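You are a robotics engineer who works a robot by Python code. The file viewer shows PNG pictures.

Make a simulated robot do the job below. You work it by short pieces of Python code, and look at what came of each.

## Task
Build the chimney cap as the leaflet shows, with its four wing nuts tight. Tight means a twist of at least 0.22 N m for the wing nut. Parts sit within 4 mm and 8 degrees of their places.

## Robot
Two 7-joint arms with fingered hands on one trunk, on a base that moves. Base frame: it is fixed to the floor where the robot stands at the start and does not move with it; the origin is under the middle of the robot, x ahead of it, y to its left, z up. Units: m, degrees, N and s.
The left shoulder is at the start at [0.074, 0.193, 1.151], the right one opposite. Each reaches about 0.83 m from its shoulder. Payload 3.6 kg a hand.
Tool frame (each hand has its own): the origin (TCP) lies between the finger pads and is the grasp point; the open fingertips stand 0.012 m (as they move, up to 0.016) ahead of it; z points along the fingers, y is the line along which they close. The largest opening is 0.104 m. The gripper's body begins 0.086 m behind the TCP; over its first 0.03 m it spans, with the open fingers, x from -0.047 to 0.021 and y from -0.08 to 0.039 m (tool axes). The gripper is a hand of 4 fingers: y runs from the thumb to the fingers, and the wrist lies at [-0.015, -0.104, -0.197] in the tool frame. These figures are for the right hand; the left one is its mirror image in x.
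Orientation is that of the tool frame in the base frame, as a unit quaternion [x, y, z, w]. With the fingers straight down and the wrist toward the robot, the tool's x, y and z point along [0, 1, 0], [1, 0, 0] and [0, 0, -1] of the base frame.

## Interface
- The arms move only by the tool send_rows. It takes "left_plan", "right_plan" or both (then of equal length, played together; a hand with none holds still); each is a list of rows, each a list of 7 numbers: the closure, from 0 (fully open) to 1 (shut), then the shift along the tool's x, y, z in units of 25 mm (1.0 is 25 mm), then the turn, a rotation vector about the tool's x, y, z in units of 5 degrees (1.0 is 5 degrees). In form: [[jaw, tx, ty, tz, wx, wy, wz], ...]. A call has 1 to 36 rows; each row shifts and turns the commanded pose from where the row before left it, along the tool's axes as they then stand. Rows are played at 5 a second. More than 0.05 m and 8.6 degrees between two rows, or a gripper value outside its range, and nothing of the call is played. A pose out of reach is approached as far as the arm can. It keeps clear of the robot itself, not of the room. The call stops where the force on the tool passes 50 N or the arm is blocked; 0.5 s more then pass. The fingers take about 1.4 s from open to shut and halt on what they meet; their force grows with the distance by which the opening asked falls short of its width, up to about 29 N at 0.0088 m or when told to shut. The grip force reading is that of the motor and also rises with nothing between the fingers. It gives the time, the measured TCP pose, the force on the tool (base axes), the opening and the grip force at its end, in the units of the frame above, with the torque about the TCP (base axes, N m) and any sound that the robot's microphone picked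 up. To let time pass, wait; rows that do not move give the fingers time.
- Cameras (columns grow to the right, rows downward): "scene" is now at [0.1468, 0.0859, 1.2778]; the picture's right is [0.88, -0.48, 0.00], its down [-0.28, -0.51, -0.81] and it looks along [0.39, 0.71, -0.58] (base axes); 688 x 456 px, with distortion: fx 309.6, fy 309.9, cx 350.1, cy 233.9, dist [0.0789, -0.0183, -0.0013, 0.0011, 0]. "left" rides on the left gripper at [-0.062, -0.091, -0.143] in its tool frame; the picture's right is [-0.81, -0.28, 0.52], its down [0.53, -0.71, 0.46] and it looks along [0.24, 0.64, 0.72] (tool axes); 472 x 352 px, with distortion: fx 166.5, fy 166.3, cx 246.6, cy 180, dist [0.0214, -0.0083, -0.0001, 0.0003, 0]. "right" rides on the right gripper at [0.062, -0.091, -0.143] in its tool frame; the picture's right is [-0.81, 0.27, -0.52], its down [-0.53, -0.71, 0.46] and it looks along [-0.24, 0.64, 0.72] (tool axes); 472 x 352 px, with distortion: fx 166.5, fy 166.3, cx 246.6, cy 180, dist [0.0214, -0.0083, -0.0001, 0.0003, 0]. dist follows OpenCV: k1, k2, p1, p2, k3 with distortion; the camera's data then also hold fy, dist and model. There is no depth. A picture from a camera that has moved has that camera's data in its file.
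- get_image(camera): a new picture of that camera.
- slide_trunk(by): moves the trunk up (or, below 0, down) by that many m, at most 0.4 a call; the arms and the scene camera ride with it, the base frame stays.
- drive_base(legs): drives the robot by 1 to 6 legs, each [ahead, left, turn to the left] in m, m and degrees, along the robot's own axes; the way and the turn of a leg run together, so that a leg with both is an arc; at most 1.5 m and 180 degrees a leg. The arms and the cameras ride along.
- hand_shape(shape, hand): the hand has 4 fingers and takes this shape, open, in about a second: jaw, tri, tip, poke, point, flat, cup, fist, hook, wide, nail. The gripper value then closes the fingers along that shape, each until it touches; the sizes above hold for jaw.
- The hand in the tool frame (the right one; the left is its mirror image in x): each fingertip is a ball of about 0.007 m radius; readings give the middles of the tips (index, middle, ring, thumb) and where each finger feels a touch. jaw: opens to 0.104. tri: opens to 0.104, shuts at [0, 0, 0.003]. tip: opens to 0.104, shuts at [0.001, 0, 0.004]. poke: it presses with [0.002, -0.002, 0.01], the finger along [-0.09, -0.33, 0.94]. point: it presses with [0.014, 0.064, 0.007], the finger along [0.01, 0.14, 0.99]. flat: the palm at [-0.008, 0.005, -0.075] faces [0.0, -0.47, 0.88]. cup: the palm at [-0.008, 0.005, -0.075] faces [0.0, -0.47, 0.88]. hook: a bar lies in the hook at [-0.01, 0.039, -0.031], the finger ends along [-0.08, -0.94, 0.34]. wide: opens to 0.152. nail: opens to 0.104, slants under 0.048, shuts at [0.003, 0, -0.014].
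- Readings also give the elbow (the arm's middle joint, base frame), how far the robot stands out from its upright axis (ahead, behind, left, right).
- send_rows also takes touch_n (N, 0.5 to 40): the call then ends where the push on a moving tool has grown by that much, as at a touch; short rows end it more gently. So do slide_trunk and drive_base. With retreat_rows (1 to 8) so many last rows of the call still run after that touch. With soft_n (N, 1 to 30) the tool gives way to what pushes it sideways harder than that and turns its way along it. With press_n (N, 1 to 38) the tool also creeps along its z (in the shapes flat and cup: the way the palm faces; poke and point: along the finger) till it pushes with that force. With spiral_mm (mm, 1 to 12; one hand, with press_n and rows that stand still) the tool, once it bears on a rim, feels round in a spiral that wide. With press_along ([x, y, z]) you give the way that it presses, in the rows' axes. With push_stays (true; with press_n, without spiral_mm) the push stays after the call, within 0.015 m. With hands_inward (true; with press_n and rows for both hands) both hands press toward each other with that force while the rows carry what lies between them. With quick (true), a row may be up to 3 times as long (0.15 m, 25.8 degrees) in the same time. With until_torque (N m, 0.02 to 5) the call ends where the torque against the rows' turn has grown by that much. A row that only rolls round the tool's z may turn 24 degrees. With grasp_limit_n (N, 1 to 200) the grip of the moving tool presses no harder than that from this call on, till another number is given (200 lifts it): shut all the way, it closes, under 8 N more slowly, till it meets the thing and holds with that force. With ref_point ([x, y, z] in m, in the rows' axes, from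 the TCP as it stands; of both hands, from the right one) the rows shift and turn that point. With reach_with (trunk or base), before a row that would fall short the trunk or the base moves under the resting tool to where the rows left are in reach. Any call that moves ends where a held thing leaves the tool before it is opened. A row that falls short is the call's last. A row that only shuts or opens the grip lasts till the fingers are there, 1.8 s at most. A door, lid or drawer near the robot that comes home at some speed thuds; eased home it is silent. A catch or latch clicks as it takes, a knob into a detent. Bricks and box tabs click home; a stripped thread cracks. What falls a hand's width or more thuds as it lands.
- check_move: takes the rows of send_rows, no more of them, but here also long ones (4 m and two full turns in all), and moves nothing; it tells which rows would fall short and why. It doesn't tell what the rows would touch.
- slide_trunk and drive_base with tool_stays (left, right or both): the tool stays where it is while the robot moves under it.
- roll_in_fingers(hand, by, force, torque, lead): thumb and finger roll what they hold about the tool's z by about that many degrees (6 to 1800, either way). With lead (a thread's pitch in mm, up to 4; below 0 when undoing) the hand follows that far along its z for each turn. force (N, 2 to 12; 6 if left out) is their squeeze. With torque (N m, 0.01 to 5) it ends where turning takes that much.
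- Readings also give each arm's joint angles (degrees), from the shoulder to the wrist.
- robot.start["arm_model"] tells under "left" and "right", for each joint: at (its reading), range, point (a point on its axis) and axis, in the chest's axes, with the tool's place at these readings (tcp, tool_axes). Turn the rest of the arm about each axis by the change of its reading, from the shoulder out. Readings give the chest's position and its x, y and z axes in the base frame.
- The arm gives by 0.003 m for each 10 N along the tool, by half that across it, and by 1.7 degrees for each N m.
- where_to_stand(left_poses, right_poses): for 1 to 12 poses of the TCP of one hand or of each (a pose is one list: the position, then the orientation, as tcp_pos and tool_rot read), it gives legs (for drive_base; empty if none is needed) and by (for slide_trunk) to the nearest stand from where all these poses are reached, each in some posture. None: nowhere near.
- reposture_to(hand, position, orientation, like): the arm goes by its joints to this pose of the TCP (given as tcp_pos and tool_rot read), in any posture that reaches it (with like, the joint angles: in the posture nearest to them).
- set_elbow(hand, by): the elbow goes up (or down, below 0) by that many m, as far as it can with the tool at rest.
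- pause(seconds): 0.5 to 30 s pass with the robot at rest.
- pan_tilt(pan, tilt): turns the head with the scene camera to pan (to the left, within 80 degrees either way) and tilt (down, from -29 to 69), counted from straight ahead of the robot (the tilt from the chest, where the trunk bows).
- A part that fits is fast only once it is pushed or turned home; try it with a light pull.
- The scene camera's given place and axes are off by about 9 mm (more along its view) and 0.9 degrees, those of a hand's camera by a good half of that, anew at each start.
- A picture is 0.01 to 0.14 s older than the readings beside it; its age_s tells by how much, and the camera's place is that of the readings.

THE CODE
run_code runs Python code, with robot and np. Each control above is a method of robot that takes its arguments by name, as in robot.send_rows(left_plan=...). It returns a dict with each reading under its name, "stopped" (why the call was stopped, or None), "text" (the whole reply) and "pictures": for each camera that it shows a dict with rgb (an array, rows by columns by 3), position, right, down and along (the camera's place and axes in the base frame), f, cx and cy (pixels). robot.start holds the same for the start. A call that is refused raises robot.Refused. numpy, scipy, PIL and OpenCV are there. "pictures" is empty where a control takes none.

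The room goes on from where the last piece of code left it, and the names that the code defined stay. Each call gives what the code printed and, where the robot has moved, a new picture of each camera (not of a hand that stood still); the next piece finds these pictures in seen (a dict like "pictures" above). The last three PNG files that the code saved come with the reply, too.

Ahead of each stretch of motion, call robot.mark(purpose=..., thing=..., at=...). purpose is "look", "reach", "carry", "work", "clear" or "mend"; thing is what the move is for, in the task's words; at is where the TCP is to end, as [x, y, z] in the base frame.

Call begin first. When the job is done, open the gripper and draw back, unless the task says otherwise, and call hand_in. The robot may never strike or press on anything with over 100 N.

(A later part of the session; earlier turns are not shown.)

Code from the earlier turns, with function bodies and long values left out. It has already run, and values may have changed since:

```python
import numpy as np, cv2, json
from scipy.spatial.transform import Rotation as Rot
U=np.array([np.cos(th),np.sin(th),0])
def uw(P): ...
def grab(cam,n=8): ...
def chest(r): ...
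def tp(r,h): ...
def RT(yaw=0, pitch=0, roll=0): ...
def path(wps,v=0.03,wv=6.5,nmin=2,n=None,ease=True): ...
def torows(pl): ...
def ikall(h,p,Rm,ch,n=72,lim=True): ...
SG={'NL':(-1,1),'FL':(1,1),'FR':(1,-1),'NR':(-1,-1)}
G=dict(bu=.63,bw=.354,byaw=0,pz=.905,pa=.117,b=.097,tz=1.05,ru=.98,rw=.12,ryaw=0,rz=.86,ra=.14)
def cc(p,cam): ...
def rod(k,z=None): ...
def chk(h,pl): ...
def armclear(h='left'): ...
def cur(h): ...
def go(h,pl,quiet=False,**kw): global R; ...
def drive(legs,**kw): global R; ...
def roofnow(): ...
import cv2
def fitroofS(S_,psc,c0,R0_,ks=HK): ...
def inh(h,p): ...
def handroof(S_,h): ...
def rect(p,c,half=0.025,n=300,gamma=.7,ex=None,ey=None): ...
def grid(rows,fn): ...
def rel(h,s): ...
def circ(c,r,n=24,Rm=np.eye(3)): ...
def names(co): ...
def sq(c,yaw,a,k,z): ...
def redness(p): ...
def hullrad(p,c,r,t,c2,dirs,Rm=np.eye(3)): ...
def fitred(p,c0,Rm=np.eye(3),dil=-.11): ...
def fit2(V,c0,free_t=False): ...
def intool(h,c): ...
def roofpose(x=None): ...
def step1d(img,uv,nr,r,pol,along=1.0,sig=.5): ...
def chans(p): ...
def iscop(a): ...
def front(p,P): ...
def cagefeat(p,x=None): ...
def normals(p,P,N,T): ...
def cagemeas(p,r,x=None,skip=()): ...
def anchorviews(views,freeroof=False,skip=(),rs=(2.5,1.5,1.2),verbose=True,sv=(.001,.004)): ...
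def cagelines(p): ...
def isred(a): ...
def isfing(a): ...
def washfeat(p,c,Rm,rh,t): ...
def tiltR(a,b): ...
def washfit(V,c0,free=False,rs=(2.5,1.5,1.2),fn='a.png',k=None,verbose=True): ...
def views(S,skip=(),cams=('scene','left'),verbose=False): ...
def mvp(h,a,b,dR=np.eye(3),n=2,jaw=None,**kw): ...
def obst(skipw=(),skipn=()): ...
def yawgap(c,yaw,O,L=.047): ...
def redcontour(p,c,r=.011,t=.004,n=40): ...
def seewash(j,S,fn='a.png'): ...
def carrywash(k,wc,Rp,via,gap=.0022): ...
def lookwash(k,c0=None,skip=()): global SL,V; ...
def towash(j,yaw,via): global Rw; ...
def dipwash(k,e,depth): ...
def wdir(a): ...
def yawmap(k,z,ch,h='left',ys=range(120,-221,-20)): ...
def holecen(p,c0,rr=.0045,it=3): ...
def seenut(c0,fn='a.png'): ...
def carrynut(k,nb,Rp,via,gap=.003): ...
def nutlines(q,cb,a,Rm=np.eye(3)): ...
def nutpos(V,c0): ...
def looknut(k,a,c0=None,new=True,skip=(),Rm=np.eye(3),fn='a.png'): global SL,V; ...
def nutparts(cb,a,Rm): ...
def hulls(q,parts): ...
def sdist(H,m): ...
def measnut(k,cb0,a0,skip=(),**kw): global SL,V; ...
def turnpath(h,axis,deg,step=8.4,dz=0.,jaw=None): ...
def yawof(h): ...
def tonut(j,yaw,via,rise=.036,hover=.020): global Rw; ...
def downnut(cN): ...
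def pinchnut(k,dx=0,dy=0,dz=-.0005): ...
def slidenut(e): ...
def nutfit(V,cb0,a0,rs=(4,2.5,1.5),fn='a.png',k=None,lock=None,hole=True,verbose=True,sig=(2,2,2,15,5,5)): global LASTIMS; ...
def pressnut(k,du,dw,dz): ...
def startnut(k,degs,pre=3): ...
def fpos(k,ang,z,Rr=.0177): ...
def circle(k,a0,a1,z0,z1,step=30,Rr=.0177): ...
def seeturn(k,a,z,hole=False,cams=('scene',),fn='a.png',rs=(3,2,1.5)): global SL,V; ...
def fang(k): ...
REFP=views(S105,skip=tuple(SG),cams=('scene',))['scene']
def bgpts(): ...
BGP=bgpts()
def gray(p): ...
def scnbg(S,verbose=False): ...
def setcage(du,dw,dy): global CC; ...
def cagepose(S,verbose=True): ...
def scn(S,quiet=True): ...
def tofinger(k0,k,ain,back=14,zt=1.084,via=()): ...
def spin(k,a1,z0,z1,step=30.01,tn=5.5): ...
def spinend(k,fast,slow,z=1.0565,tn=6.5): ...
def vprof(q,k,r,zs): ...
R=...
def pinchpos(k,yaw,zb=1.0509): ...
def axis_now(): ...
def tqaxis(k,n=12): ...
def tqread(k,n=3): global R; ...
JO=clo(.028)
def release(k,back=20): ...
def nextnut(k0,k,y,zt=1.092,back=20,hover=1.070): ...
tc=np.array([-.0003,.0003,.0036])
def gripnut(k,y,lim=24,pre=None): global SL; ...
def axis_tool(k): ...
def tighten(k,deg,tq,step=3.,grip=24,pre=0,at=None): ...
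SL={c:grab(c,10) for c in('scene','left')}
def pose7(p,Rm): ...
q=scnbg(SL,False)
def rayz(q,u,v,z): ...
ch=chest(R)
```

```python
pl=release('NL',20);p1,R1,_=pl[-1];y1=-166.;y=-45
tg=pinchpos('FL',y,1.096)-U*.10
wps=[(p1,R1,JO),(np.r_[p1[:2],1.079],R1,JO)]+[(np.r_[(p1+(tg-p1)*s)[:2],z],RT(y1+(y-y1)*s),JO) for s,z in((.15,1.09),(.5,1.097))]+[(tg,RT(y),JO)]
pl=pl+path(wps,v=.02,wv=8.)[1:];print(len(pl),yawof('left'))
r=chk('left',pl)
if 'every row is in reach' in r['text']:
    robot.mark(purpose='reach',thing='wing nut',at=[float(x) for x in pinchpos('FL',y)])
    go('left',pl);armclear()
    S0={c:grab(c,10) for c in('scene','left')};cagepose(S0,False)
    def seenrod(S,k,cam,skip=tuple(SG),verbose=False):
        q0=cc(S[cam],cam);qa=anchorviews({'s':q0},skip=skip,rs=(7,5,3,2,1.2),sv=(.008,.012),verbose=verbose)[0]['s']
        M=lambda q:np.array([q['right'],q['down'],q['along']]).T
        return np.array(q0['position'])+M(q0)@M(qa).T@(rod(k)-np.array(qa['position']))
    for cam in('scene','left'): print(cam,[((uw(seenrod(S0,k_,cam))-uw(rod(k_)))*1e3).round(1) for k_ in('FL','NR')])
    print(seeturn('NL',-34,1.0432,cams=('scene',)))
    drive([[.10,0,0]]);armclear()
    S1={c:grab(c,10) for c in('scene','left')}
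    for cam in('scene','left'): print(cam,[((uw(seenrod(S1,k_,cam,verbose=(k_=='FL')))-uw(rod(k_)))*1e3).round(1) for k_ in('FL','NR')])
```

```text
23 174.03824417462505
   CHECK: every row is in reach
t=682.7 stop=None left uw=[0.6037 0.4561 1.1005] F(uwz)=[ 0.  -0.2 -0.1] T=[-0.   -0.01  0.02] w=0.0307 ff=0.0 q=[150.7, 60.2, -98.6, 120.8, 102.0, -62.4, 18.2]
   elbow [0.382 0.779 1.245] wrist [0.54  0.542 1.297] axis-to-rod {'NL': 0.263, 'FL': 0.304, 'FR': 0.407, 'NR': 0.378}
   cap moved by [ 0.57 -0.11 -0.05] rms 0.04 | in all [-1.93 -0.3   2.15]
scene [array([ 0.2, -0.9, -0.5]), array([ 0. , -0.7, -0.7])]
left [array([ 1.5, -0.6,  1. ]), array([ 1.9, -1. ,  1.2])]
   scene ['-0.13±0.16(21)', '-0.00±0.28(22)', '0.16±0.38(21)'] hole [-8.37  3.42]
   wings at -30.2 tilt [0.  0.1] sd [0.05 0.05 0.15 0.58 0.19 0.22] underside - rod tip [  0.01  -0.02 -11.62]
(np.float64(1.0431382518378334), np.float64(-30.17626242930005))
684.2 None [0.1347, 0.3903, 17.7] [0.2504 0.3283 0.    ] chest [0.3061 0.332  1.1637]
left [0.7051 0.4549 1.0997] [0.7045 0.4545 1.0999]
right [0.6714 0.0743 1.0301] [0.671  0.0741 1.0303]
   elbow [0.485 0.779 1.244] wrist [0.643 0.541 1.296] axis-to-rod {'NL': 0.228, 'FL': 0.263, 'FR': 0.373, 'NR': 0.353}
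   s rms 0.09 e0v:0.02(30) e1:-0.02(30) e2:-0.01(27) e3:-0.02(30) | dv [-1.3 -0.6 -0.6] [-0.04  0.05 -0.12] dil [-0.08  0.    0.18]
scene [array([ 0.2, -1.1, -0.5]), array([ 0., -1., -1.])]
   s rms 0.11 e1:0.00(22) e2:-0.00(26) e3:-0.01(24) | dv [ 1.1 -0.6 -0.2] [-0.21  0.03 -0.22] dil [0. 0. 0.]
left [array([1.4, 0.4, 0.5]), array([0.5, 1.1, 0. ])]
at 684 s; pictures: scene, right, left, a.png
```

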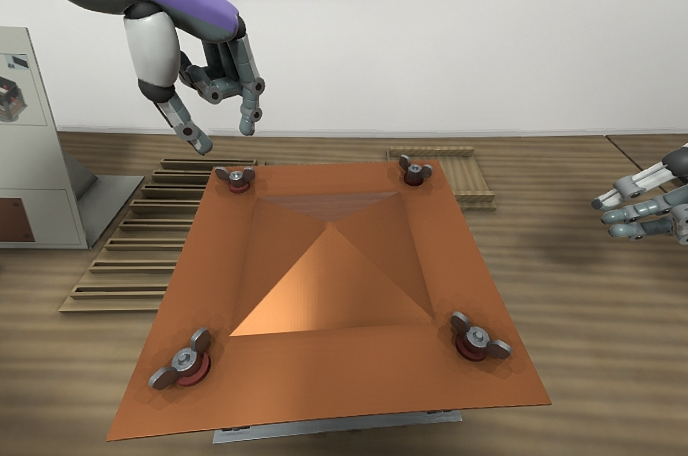

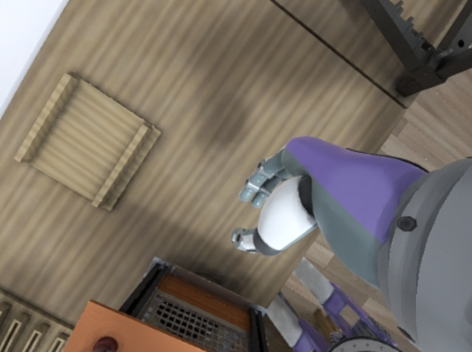

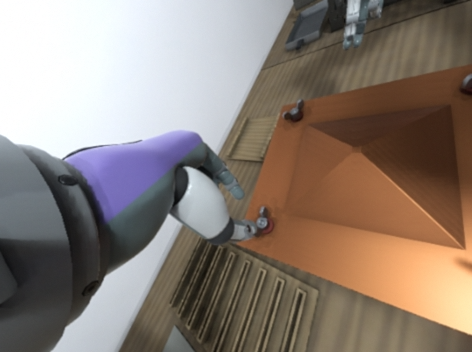

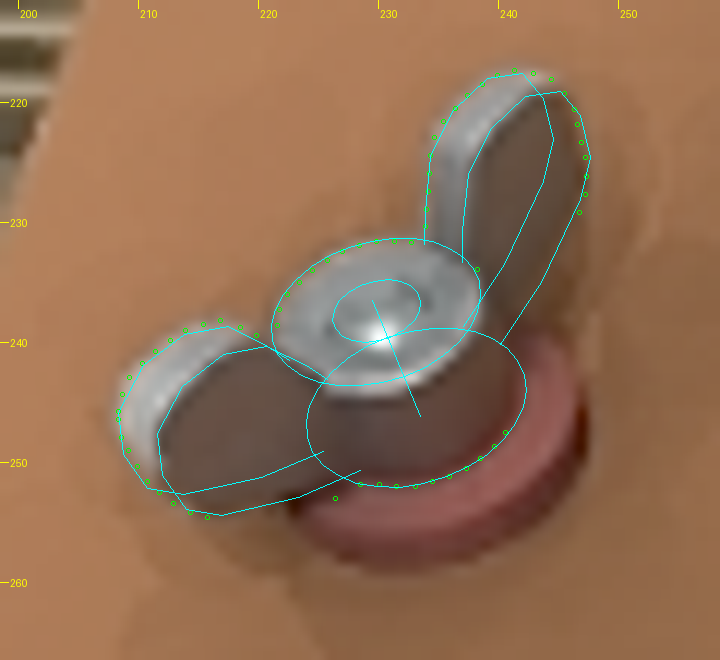

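```python
q0=cc(S1['scene'],'scene');q0['f32']=S1['scene']['f32']
qa=anchorviews({'s':q0},skip=tuple(SG),rs=(5,3,2,1.2),sv=(.003,.01),verbose=True)[0]['s'];qa['f32']=S1['scene']['f32']
REFP_old,BGP_old=REFP,BGP
g=cv2.cvtColor(S1['scene']['rgb'],cv2.COLOR_RGB2GRAY);mk=np.zeros_like(g);mk[150:330,22:135]=255;mk[135:225,470:585]=255;mk[240:430,570:665]=255;mk[125:160,590:640]=255;mk[158:215,135:190]=255
pts=cv2.goodFeaturesToTrack(g,50,.02,14,mask=mk,blockSize=7)[:,0]
REFP=qa;BGP=np.array([rayz(qa,u,v,.90)[0] for u,v in pts]);print(len(BGP))
S2={c:grab(c,10) for c in('scene','left')};cagepose(S2,True)
print(seeturn('NR',50,1.0432,cams=('scene',),fn='b.png'))
print(seeturn('FR',53,1.0432,cams=('scene',),fn='c.png'))
print(seeturn('FL',-91,1.0432,cams=('scene','left')))
```

```text
   s rms 0.09 e0v:0.02(30) e1:-0.02(30) e2:-0.02(27) e3:-0.02(30) | dv [-1.2 -0.6 -0.6] [-0.04  0.04 -0.12] dil [-0.08  0.    0.19]
26
   bg 26 rms 0.09 [-1.2 -0.5 -0.6 -0.4  0.7 -2. ]
   s rms 0.09 e0v:0.03(30) e1:-0.03(30) e2:0.06(27) e3:-0.03(30) | dv [-0.  -0.1  0. ] [-0.01  0.   -0.01] dil [-0.07  0.    0.17]
   cap moved by [-0.06  0.   -0.  ] rms 0.02 | in all [-1.98 -0.3   2.14]
   scene ['-0.10±0.11(17)', '0.05±0.33(27)', '-0.03±0.36(29)'] hole [-0.44 -0.78]
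   wings at 48.2 tilt [0.1 0.1] sd [0.05 0.05 0.2  0.4  0.21 0.2 ] underside - rod tip [ -0.    -0.01 -11.18]
(np.float64(1.0435718994416836), np.float64(48.225893055340606))
   scene ['-0.18±0.20(9)', '-0.08±0.24(12)', '0.09±0.34(20)'] hole [-0.14 -0.01]
   wings at 52.0 tilt [-0.1  0.1] sd [0.05 0.05 0.19 1.14 0.21 0.21] underside - rod tip [  0.     0.01 -11.45]
(np.float64(1.043298982440279), np.float64(51.98472442262271))
   scene ['0.02±0.17(20)', '-0.08±0.34(20)', '0.05±0.29(22)'] hole [-0.71  0.35]
   left ['-0.50±0.56(10)', '0.15±0.39(19)', '-0.15±0.16(6)'] hole [-0.3   0.22]
   wings at -88.1 tilt [-0.1  0. ] sd [0.05 0.05 0.14 0.78 0.2  0.2 ] underside - rod tip [  0.01   0.02 -11.64]
(np.float64(1.043111880516003), np.float64(-88.08815766289585))
at 684 s; pictures: b.png, c.png, a.png
```

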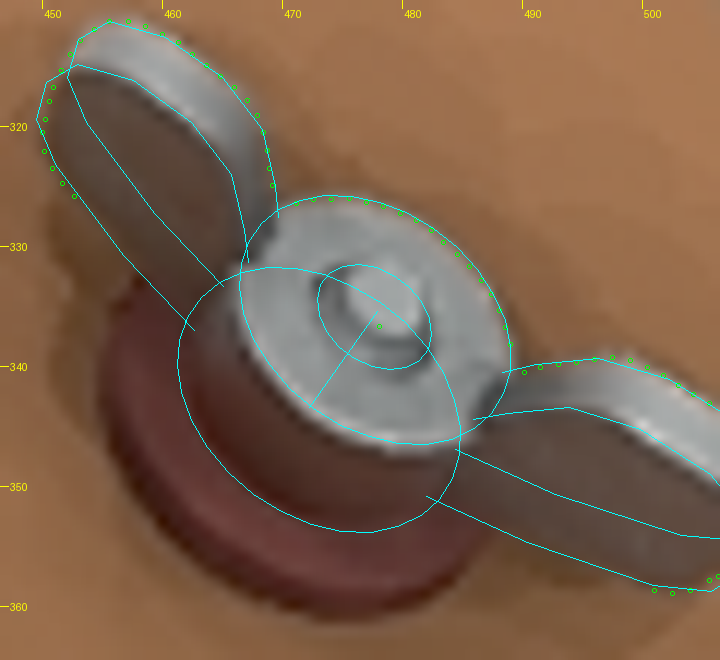

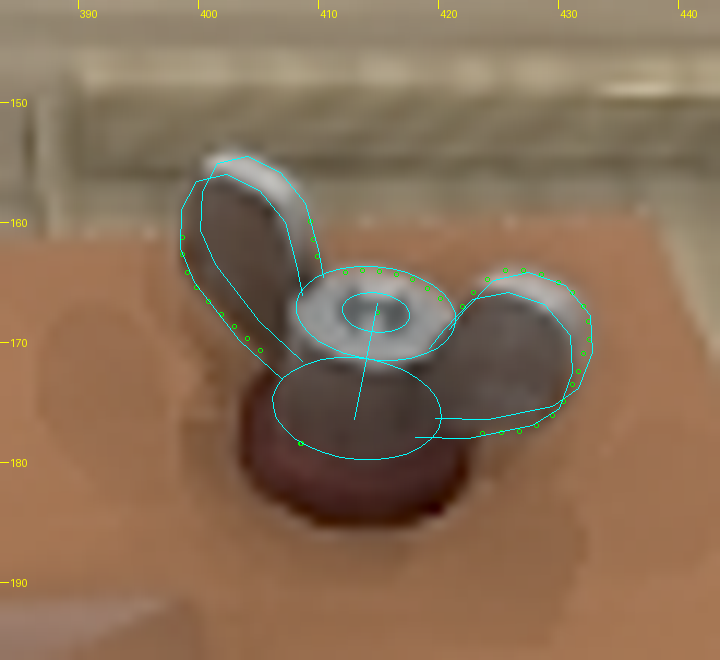

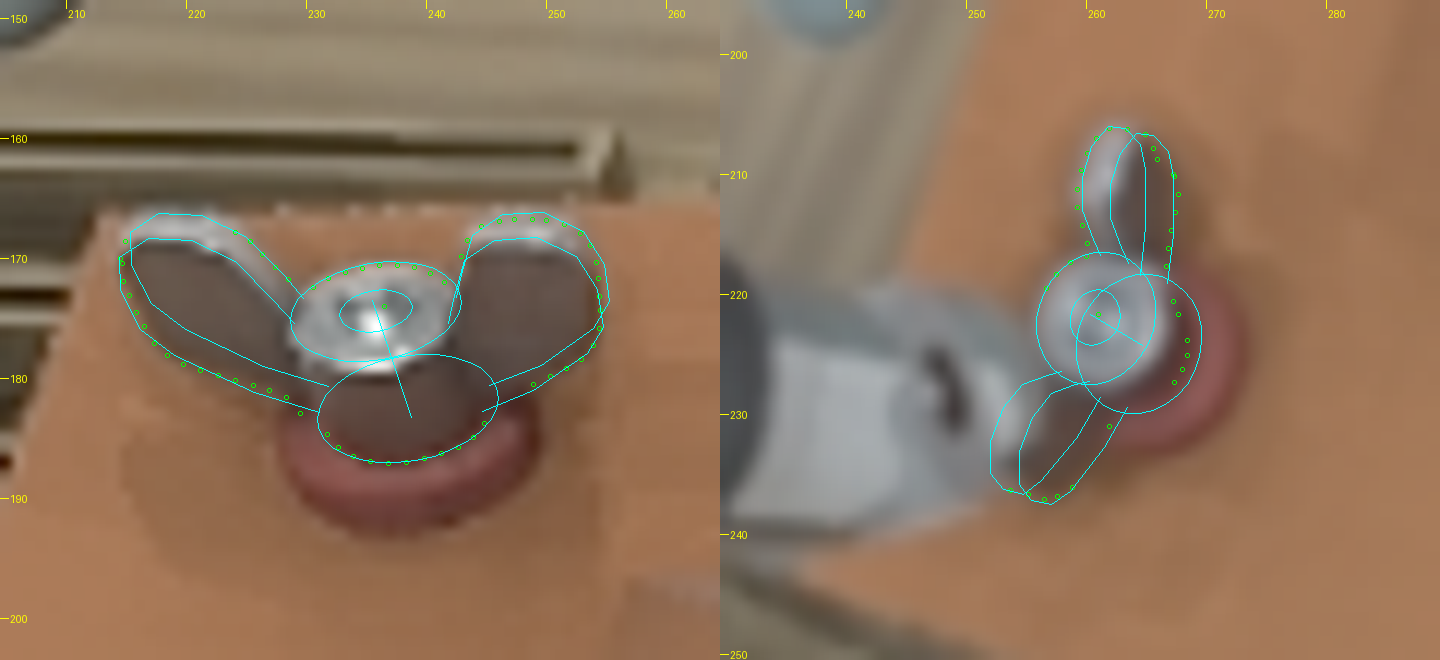

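```python
k='FL'
def gripnut(k,y,lim=24):
    p0,R0,_=cur('left');z0=p0[2]-tc[2]
    zs=[z for z in(1.083,1.068,1.060,1.055,1.0507) if z<z0-.004]
    pl=[cur('left')]+[(pinchpos(k,y,z),RT(y),JO) for z in zs]
    robot.mark(purpose='reach',thing='wing nut',at=[float(x) for x in pl[-1][0]])
    go('left',pl,touch_n=3);print(R['left_fingertips'])
    if R['stopped'] is not None: return False
    go('left',[[1,0,0,0,0,0,0]],grasp_limit_n=lim);print(R['left_fingertips'],[(v*1e3).round(1) for v in axis_tool(k)])
    return True
if gripnut('FL',-42):
    a=cur('left')[0]
    for d in(125,135,145):
        print(d,end='');chk('left',turnpath('left',a,d,step=4.5,jaw=1.))
```

```text
t=686.4 stop=None left uw=[0.7042 0.456  1.0542] F(uwz)=[ 1.1 -0.2 -0.8] T=[-0.01  0.   -0.05] w=0.0307 ff=0.2 q=[146.5, 62.0, -101.3, 126.0, 92.4, -58.7, 25.8]
[[0.0, 0.0221, 0.0046], [0.0088, -0.0044, -0.0475], [0.025, -0.0071, -0.0562], [-0.0001, -0.0227, 0.0033]]
t=688.3 stop=None left uw=[0.7042 0.4563 1.0552] F(uwz)=[-1.7 -0.1  0.1] T=[ 0.01 -0.03  0.05] w=0.0103 ff=23.7 q=[146.4, 62.0, -101.4, 126.1, 92.3, -58.8, 25.9]
    left_mean force: [-0.37, -0.01, -0.04]
    left_touch: [[-0.0008, 0.0073, 0.0036], -, -, [0.0001, -0.0061, 0.0028]]
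[[-0.0018, 0.0113, 0.0023], [0.0088, -0.0041, -0.0525], [0.0253, -0.0073, -0.0606], [-0.0018, -0.0112, 0.0032]] [array([-0.9, -0.1,  2.8]), array([-1.8,  0. ,  2.8]), array([-0.1, -0.4,  2.7])]
125   CHECK: every row is in reach
135   CHECK: every row is in reach
145   CHECK: every row is in reach
at 688 s; pictures: scene, left
```

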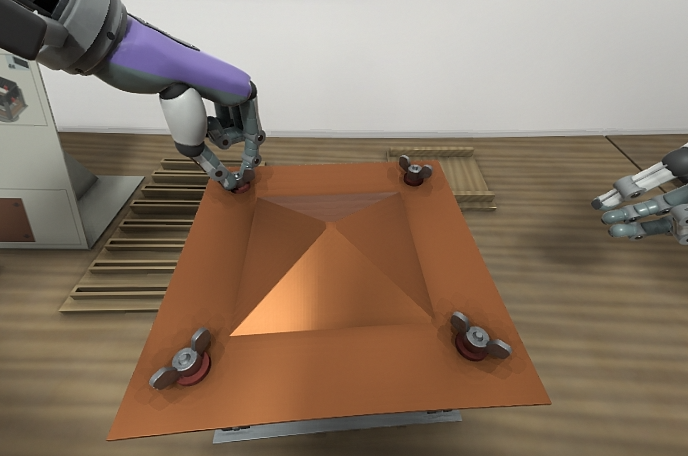

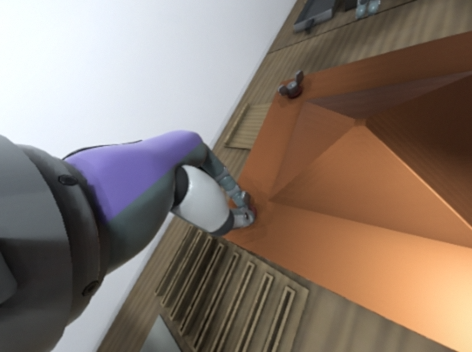

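```python
tighten('FL',140,0.29,step=4.05)
print(tqread('FL',2)[0])
SL={c:grab(c,10) for c in('scene','left')};cagepose(SL,False)
print(seeturn('FL',yawof('left')-22,1.0432,cams=('scene','left'),rs=(4,3,2,1.5)))
```

```text
axis [-0.9 -0.1  2.8] [-1.8  0.   2.8] [-0.1 -0.4  2.7]
t=697.9 stop=None left uw=[0.7027 0.4556 1.0526] F(uwz)=[3.8 2.9 2.5] T=[0.   0.   0.35] w=0.0106 ff=23.7 q=[133.8, 28.7, -95.3, 79.5, 133.1, -116.2, -121.5]
    left_touch: [[-0.002, 0.0082, 0.003], -, -, [0.0003, -0.0087, 0.0029]]
[[-0.0008, 0.0082, 0.0032], [0.0091, -0.0027, -0.0588], [0.0247, -0.0051, -0.0645], [-0.0016, -0.011, 0.002]] yaw -42.0 -> 178.7
   elbow [0.607 0.643 1.224] wrist [0.808 0.437 1.251] axis-to-rod {'NL': 0.196, 'FL': 0.197, 'FR': 0.274, 'NR': 0.348}
[0.3   0.341]
   cap moved by [-0.16 -0.11 -0.  ] rms 0.17 | in all [-2.14 -0.41  2.14]
   scene ['-', '0.14±0.35(6)', '-0.12±0.75(8)'] hole [ 1.98 -1.56]
   left ['-0.08±0.46(4)', '-1.21±0.19(2)', '0.52±0.34(4)'] hole [-3.35  3.75]
   wings at 153.0 tilt [0. 0.] sd [0.05 0.05 0.38 1.67 0.2  0.2 ] underside - rod tip [  0.    -0.01 -11.69]
(np.float64(1.0430634282587694), np.float64(153.02657004478746))
at 699 s; pictures: scene, left, a.png
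```

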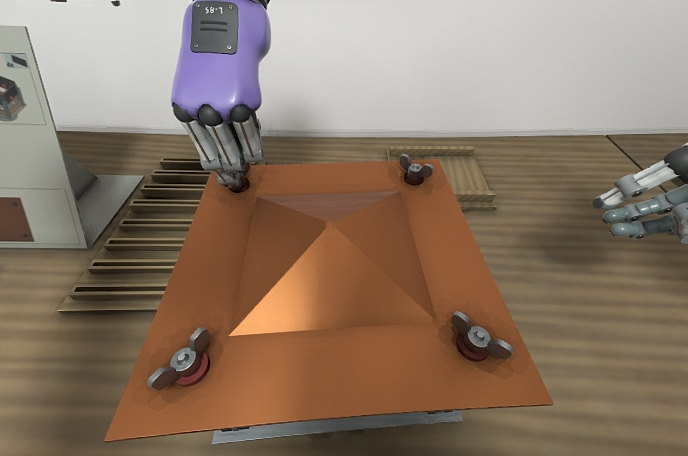

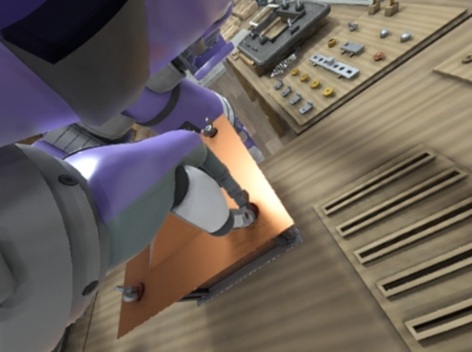

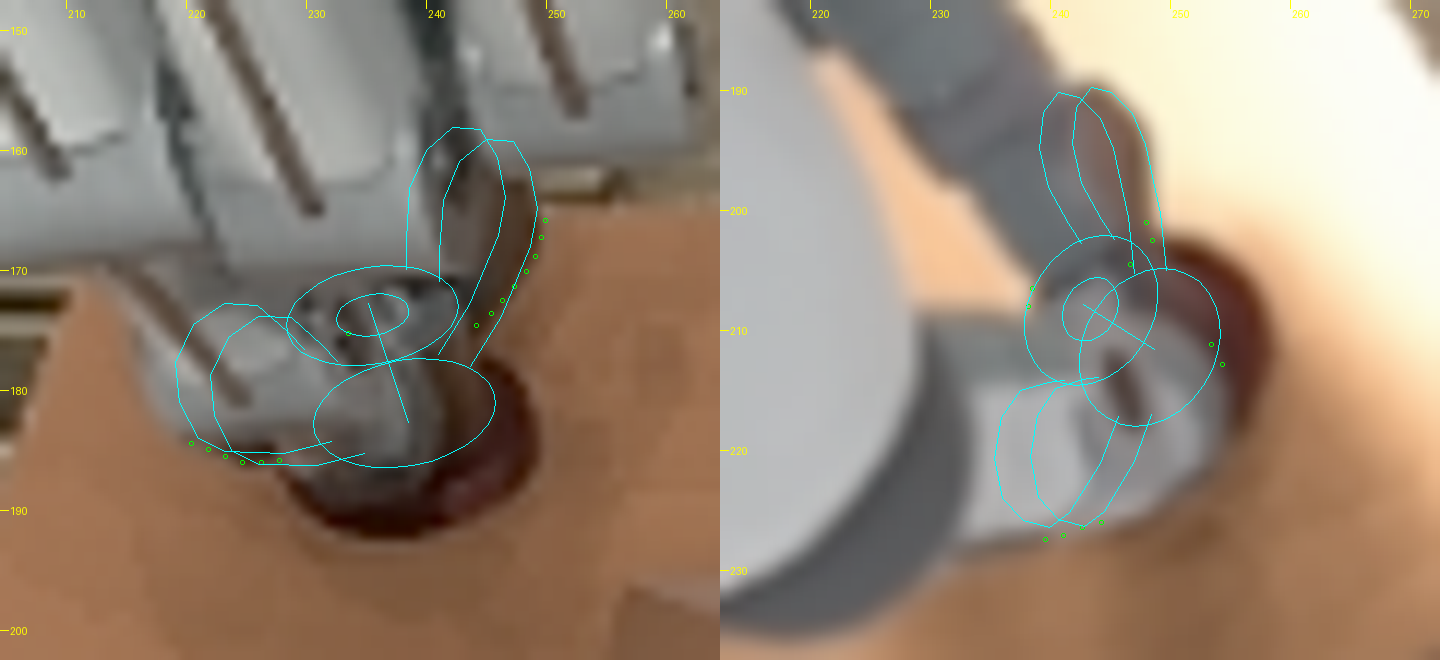

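```python
def nextnut(k0,k,y,y0,zt=1.092,back=20,hover=1.072):
    pl=release(k0,back);p1,R1,_=pl[-1];y1=y0+back
    wps=[(p1,R1,JO),(np.r_[p1[:2],1.079],R1,JO)];tg=pinchpos(k,y,hover)
    for s in np.linspace(.12,.88,3): wps.append((np.r_[(p1+(tg-p1)*s)[:2],zt],RT(y1+(y-y1)*s),JO))
    wps.append((tg,RT(y),JO))
    return pl+path(wps,v=.028,wv=7.6)[1:]
pl=nextnut('FL','NR',-86,yawof('left')-360);print(len(pl))
r=chk('left',pl)
if 'every row is in reach' in r['text']:
    k='NR';robot.mark(purpose='reach',thing='wing nut',at=[float(x) for x in pinchpos(k,-86)])
    go('left',pl);print(R['left_fingertips']);armclear()
    SL={c:grab(c,10) for c in('scene','left')};cagepose(SL,False)
    print(seeturn('FL',153,1.0432,fn='b.png'))
    print(seeturn('NR',48,1.0432,cams=('scene','left')))
```

```text
18
   CHECK: every row is in reach
t=703.1 stop=None left uw=[0.5245 0.2542 1.0756] F(uwz)=[-0.3 -0.8  0. ] T=[-0.01  0.    0.02] w=0.0294 ff=0.1 q=[152.1, 28.5, -93.1, 133.3, 107.6, -44.7, 21.2]
[[0.0006, 0.0212, 0.0031], [0.0076, -0.0027, -0.0467], [0.0256, -0.007, -0.0556], [-0.0003, -0.0231, 0.0033]]
   elbow [0.571 0.644 1.308] wrist [0.535 0.359 1.273] axis-to-rod {'NL': 0.217, 'FL': 0.278, 'FR': 0.299, 'NR': 0.242}
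   cap moved by [-0.09 -0.84 -0.06] rms 1.27 | in all [-2.23 -1.25  2.09]
   scene ['-', '-', '-'] hole [-2.42  1.67]
   wings at 153.0 tilt [0. 0.] sd [ 0.05  0.05  2.   15.    0.2   0.2 ] underside - rod tip [  0.     0.   -11.55]
(np.float64(1.0432), np.float64(153.0))
   scene ['-0.10±0.08(17)', '0.10±0.26(9)', '0.04±0.32(28)'] hole [-0.09 -1.19]
   left ['-0.10±0.28(13)', '0.80±0.05(2)', '-0.03±0.44(15)'] hole [-3.11  5.31]
   wings at 48.4 tilt [0.  0.1] sd [0.05 0.05 0.22 0.51 0.19 0.23] underside - rod tip [  0.02   0.01 -10.92]
(np.float64(1.0438295725721844), np.float64(48.420370237729536))
at 703 s; pictures: scene, left, b.png, a.png
```

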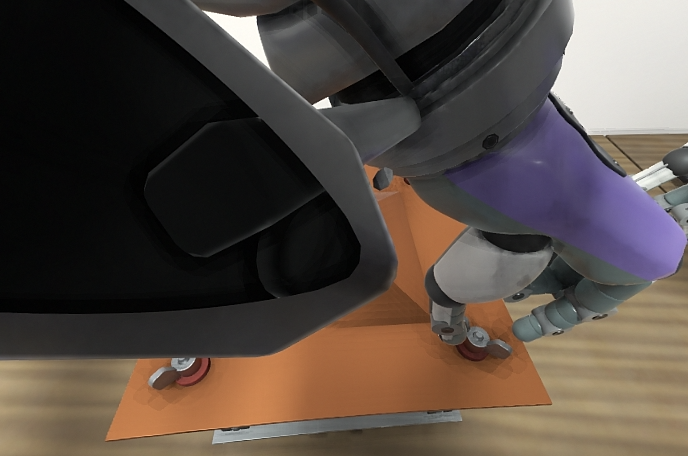

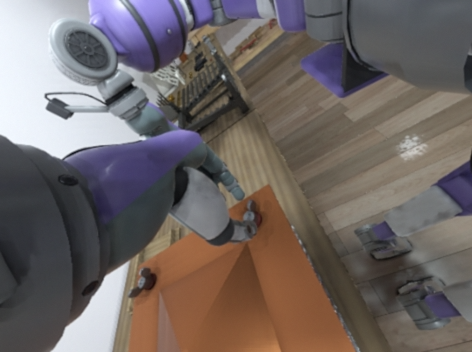

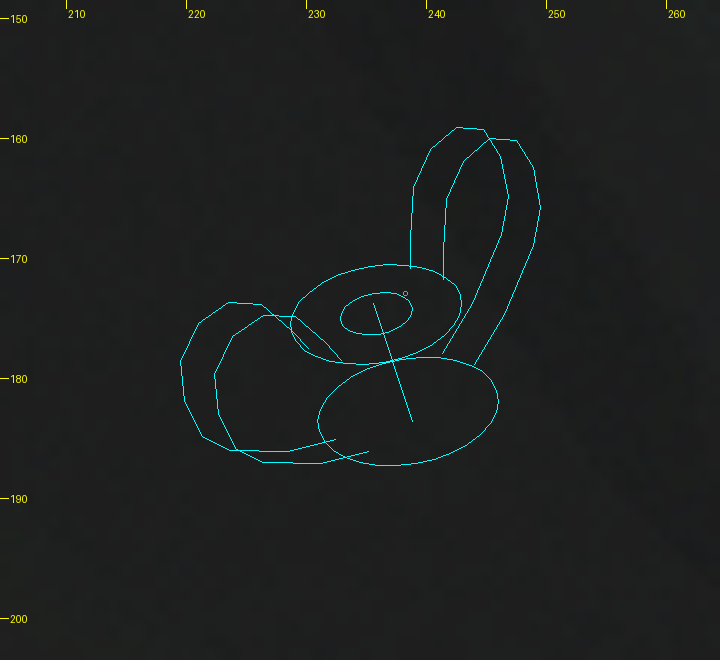

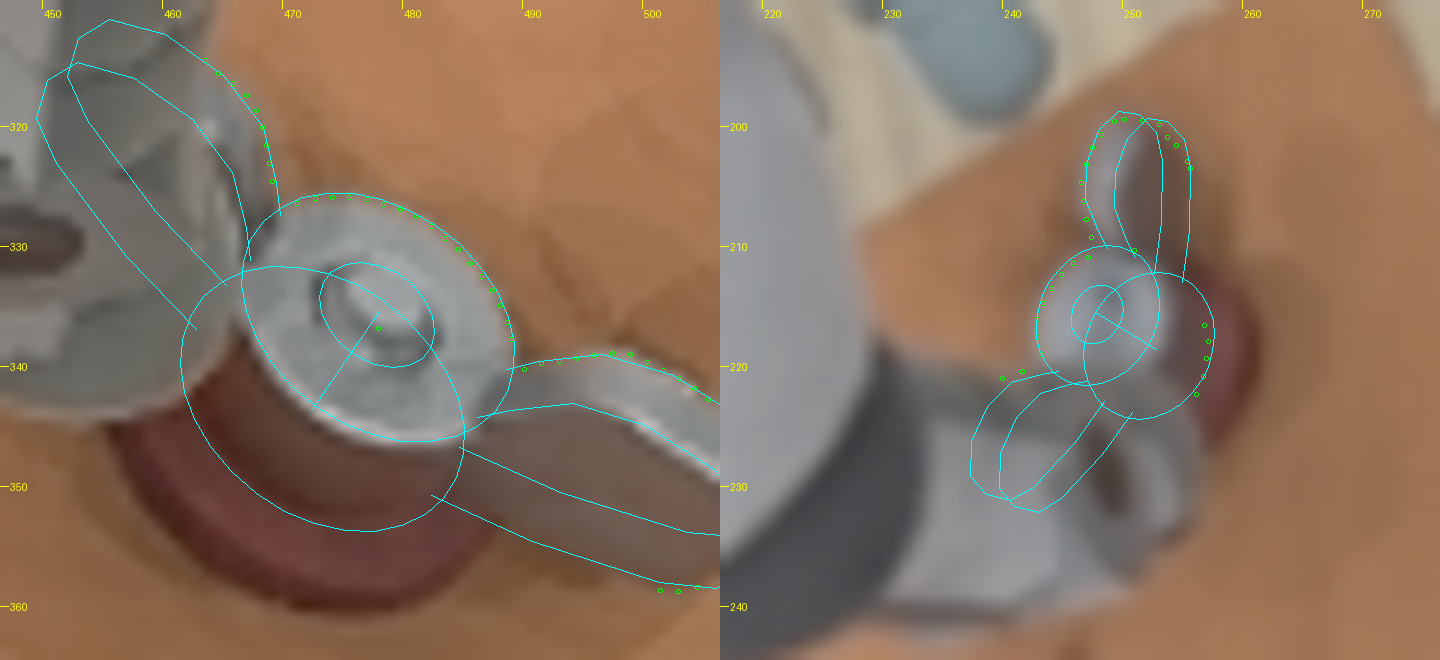

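```python
setcage(.09e-3,.84e-3,.06)
y=-86;pl=[cur('left')]+[(pinchpos(k,y,z),RT(y),JO) for z in(1.06,1.0507)]+[(pinchpos(k,yy),RT(yy),JO) for yy in np.linspace(y,y-148,19)[1:]]
r=chk('left',pl);print(r['text'][:600])
if 'every row is in reach' in r['text']: gripnut('NR',y)
```

```text
CHECK: every row is in reach
every row is in reach
left fingertips at the last pose, as now bent (base frame): [[0.407, 0.417, 1.051], [0.421, 0.397, 1.102], [0.415, 0.381, 1.111], [0.442, 0.392, 1.052]]
t=704.4 stop=None left uw=[0.5298 0.2509 1.0554] F(uwz)=[-0.8 -0.2 -0.5] T=[-0.01  0.01 -0.03] w=0.0294 ff=0.0 q=[150.8, 27.6, -96.3, 134.5, 101.4, -42.5, 24.7]
[[0.0006, 0.0212, 0.0031], [0.0076, -0.0027, -0.0467], [0.0256, -0.007, -0.0556], [-0.0003, -0.0231, 0.0033]]
t=706.1 stop=None left uw=[0.5293 0.2506 1.0554] F(uwz)=[-2.4 -1.6 -0.5] T=[-0.01  0.01  0.01] w=0.0075 ff=23.9 q=[150.9, 27.6, -96.3, 134.6, 101.3, -42.4, 25.0]
    left_mean force: [-0.19, -0.42, 0.06]
    left_touch: [[-0.0022, 0.0045, 0.0041], -, -, [0.0002, -0.0087, 0.0021]]
[[-0.0023, 0.0088, 0.0035], [0.0081, -0.0031, -0.0529], [0.0252, -0.0072, -0.0612], [-0.0017, -0.0144, 0.0013]] [array([-1.1, -2.6,  2.4]), array([-2. , -2.8,  2.4]), array([-0.2, -1.8,  2.4])]
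at 706 s; pictures: scene, left
```

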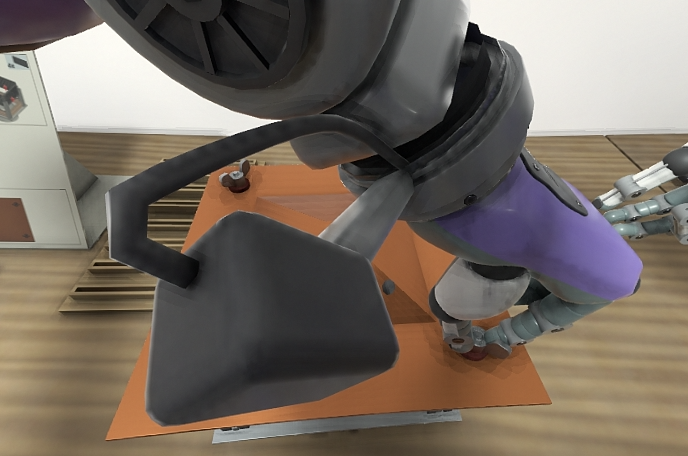

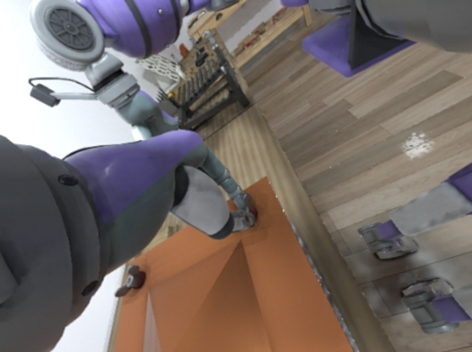

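```python
tighten('NR',146,0.31,step=4.2)
print(tqread('NR',2)[0])
SL={c:grab(c,10) for c in('scene','left')}
print(seeturn('NR',yawof('left')-22,1.0432,cams=('scene','left'),rs=(4,3,2,1.5)))
```

```text
axis [-1.1 -2.6  2.4] [-2.  -2.8  2.4] [-0.2 -1.8  2.4]
t=716.8 stop=None left uw=[0.5244 0.2545 1.0527] F(uwz)=[ 2.3 -2.1  2.5] T=[0.02 0.   0.24] w=0.0066 ff=24.1 q=[129.3, -7.8, -80.8, 94.9, 133.4, -116.3, -116.7]
    left_touch: [[-0.0029, 0.0041, 0.0027], -, -, [-0.0011, -0.0117, 0.0017]]
[[-0.0018, 0.0063, 0.0035], [0.0076, -0.0024, -0.0583], [0.0248, -0.0039, -0.0656], [-0.0033, -0.0137, 0.0021]] yaw -86.0 -> 128.9
   elbow [0.625 0.449 1.211] wrist [0.579 0.166 1.25 ] axis-to-rod {'NL': 0.138, 'FL': 0.175, 'FR': 0.214, 'NR': 0.194}
[0.232 0.226]
   scene ['-', '0.38±0.30(6)', '-'] hole [ 4.05 -3.35]
   left ['-0.01±0.00(1)', '0.17±0.44(6)', '-0.35±0.46(5)'] hole [-2.28  2.62]
   wings at 107.6 tilt [-0.1 -0.1] sd [0.05 0.06 0.49 1.14 0.25 0.21] underside - rod tip [ -0.02   0.02 -13.06]
(np.float64(1.0416954210819234), np.float64(107.58648535332614))
at 718 s; pictures: scene, left, a.png
```

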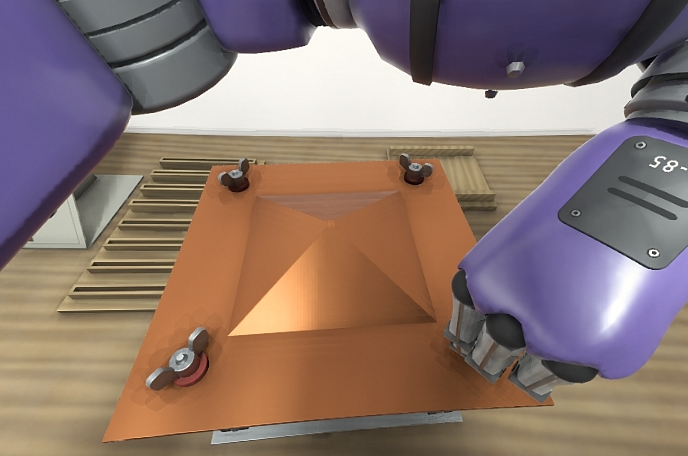

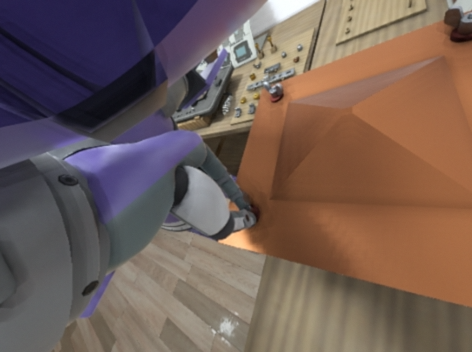

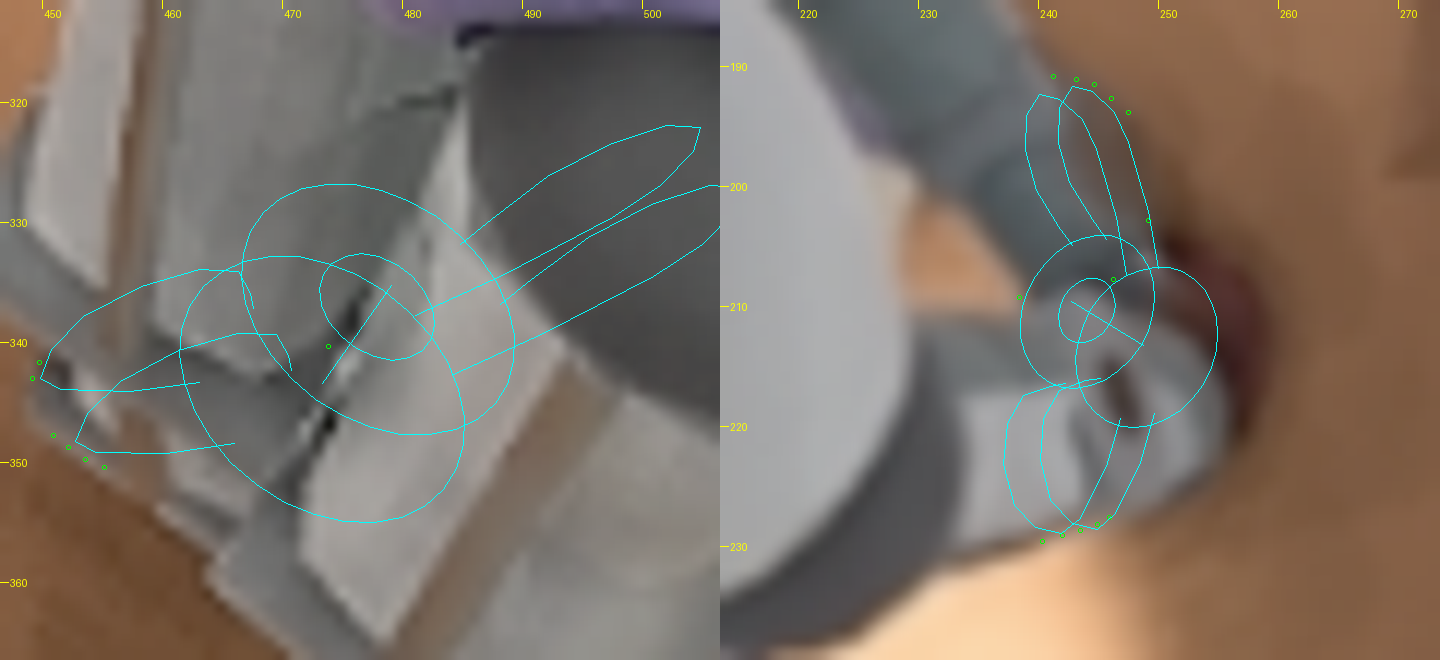

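```python
pT,Rt,_=cur('left');a=pT+Rt@axis_tool('NR')[0]
for d in(20,30,40,50):
    print(d,end='');chk('left',turnpath('left',a,d,step=4,jaw=1.))
print([l for l in R['text'].split('\n') if 'allow' in l])
ch=chest(R)
for y in(-231,-245,-260,-270):
    Q,EL=ikall('left',rod('NR',1.053),RT(y),ch,72);ok=(Q[:,5]<-15)&(Q[:,2]<0)
    print(y,[(np.round(uw(e),3).tolist(),np.round(q[3:]).tolist()) for q,e in list(zip(Q[ok],EL[ok]))[::3]])
```

```text
20   CHECK: every row is in reach
30   CHECK: every row is in reach
40   CHECK: every row is in reach
50   CHECK: every row is in reach
["left joints allow a turn about the tool's z of: [60.0, -150.0]"]
-231 [([0.618, 0.449, 1.239], [93.0, 137.0, -113.0, -122.0]), ([0.599, 0.448, 1.287], [93.0, 144.0, -105.0, -131.0]), ([0.571, 0.44, 1.33], [93.0, 151.0, -99.0, -141.0]), ([0.536, 0.424, 1.364], [93.0, 160.0, -95.0, -151.0])]
-245 [([0.606, 0.437, 1.266], [95.0, 136.0, -113.0, -136.0]), ([0.581, 0.433, 1.312], [95.0, 143.0, -106.0, -146.0]), ([0.548, 0.423, 1.351], [95.0, 150.0, -99.0, -155.0])]
-260 [([0.597, 0.428, 1.279], [97.0, 132.0, -114.0, -149.0]), ([0.569, 0.424, 1.325], [97.0, 138.0, -106.0, -158.0]), ([0.532, 0.414, 1.362], [97.0, 146.0, -99.0, -167.0])]
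-270 [([0.587, 0.424, 1.295], [100.0, 130.0, -113.0, -159.0]), ([0.556, 0.42, 1.34], [100.0, 136.0, -104.0, -167.0])]
at 718 s; pictures: scene
```

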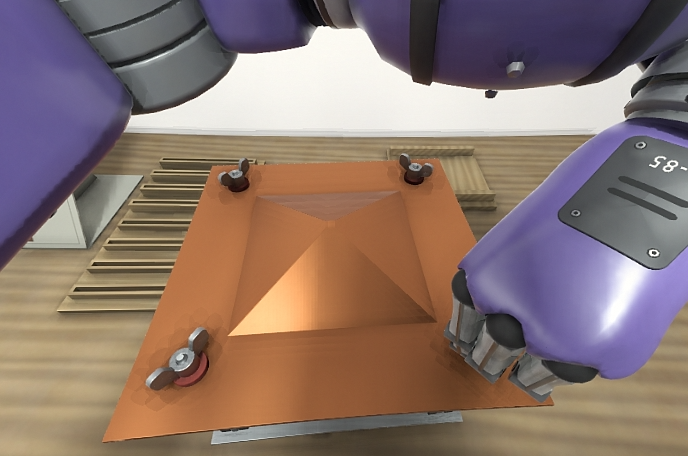

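```python
tighten('NR',48,0.09,step=3.)
print(tqread('NR',2)[0])
SL={c:grab(c,10) for c in('scene','left')}
print(seeturn('NR',yawof('left')-22,1.0432,cams=('left',),rs=(4,3,2,1.5)))
```

```text
axis [-2.4 -3.9  2.8] [-2.6 -3.7  2.8] [-2.2 -4.4  2.8]
t=720.0 stop=stopped in row 5 (left hand): the torque grew by the amount asked; the commanded pose is now the measured one left uw=[0.5271 0.2568 1.0527] F(uwz)=[ 2.1 -0.6  1.2] T=[0.03 0.01 0.27] w=0.0055 ff=24.2 q=[135.7, -9.2, -85.1, 95.5, 134.0, -116.0, -129.7]
    left_touch: [[-0.0033, 0.0038, 0.0042], -, -, [-0.0002, -0.0115, 0.0014]]
[[-0.001, 0.0057, 0.0042], [0.0076, -0.0024, -0.0583], [0.0248, -0.0039, -0.0656], [-0.0012, -0.0133, 0.0023]] yaw 128.9 -> 117.5
   elbow [0.615 0.441 1.238] wrist [0.561 0.157 1.249] axis-to-rod {'NL': 0.151, 'FL': 0.204, 'FR': 0.231, 'NR': 0.197}
[0.235 0.266]
   left ['-0.18±0.71(3)', '0.10±0.37(11)', '0.24±0.54(5)'] hole [-0.45  3.17]
   wings at 90.9 tilt [-0.  0.] sd [0.05 0.05 0.52 1.37 0.2  0.2 ] underside - rod tip [  0.     0.   -11.71]
(np.float64(1.0430406550399922), np.float64(90.85579616888191))
at 721 s; pictures: scene, left, a.png
```

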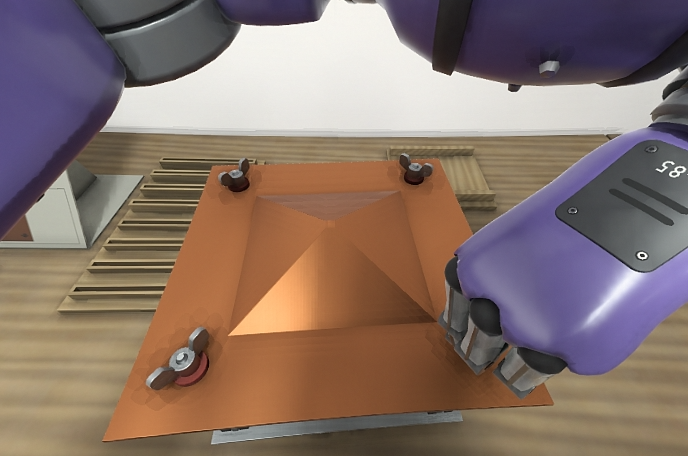

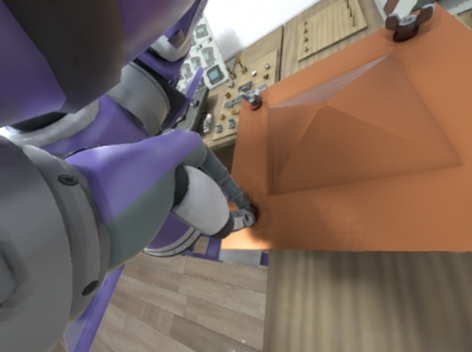

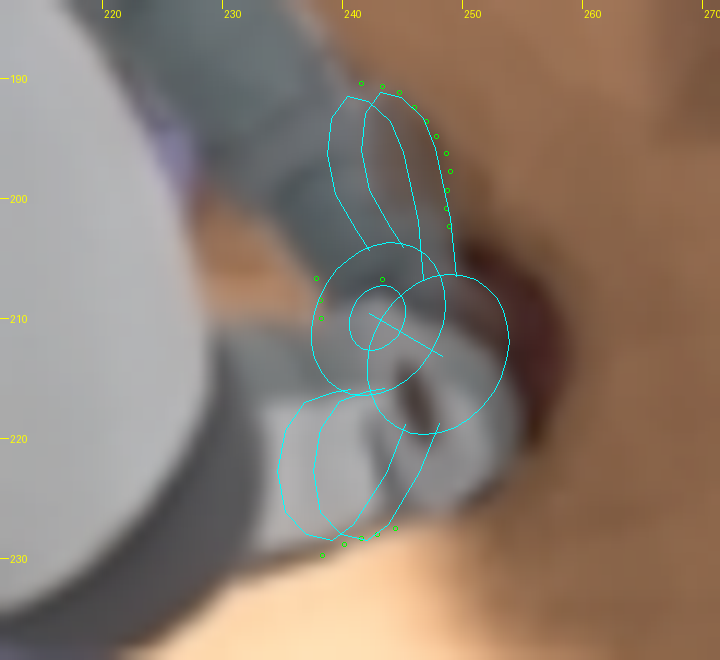

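```python
tighten('NR',30,0.14,step=3.)
print(tqread('NR',3)[0])
SL={c:grab(c,10) for c in('scene','left')}
print(seeturn('NR',yawof('left')-24,1.0432,cams=('left',),rs=(4,3,2,1.5)))
```

```text
axis [-0.3 -4.   3.2] [-1.1 -3.8  3.2] [ 0.4 -4.7  3.3]
t=724.0 stop=stopped in row 8 (left hand): the torque grew by the amount asked; the commanded pose is now the measured one left uw=[0.5274 0.2571 1.0527] F(uwz)=[ 0.7 -0.3  0.2] T=[0.06 0.03 0.32] w=0.0043 ff=23.6 q=[142.4, -11.3, -88.3, 98.6, 130.9, -116.1, -148.1]
    left_touch: [[-0.0032, 0.0048, 0.0042], -, -, [-0.0011, -0.0113, 0.002]]
[[-0.001, 0.0057, 0.0042], [0.0076, -0.0024, -0.0583], [0.0248, -0.0039, -0.0656], [-0.0032, -0.0134, 0.0021]] yaw 117.5 -> 98.8
   elbow [0.6   0.43  1.268] wrist [0.528 0.151 1.249] axis-to-rod {'NL': 0.167, 'FL': 0.239, 'FR': 0.256, 'NR': 0.202}
[0.264 0.244 0.318]
   left ['-0.03±0.00(1)', '-0.01±0.28(8)', '0.30±0.65(6)'] hole [0.21 3.83]
   wings at 76.3 tilt [0. 0.] sd [0.05 0.05 0.53 1.51 0.2  0.2 ] underside - rod tip [ -0.    -0.   -11.03]
(np.float64(1.0437230683227763), np.float64(76.33512208900433))
at 726 s; pictures: scene, left, a.png
```

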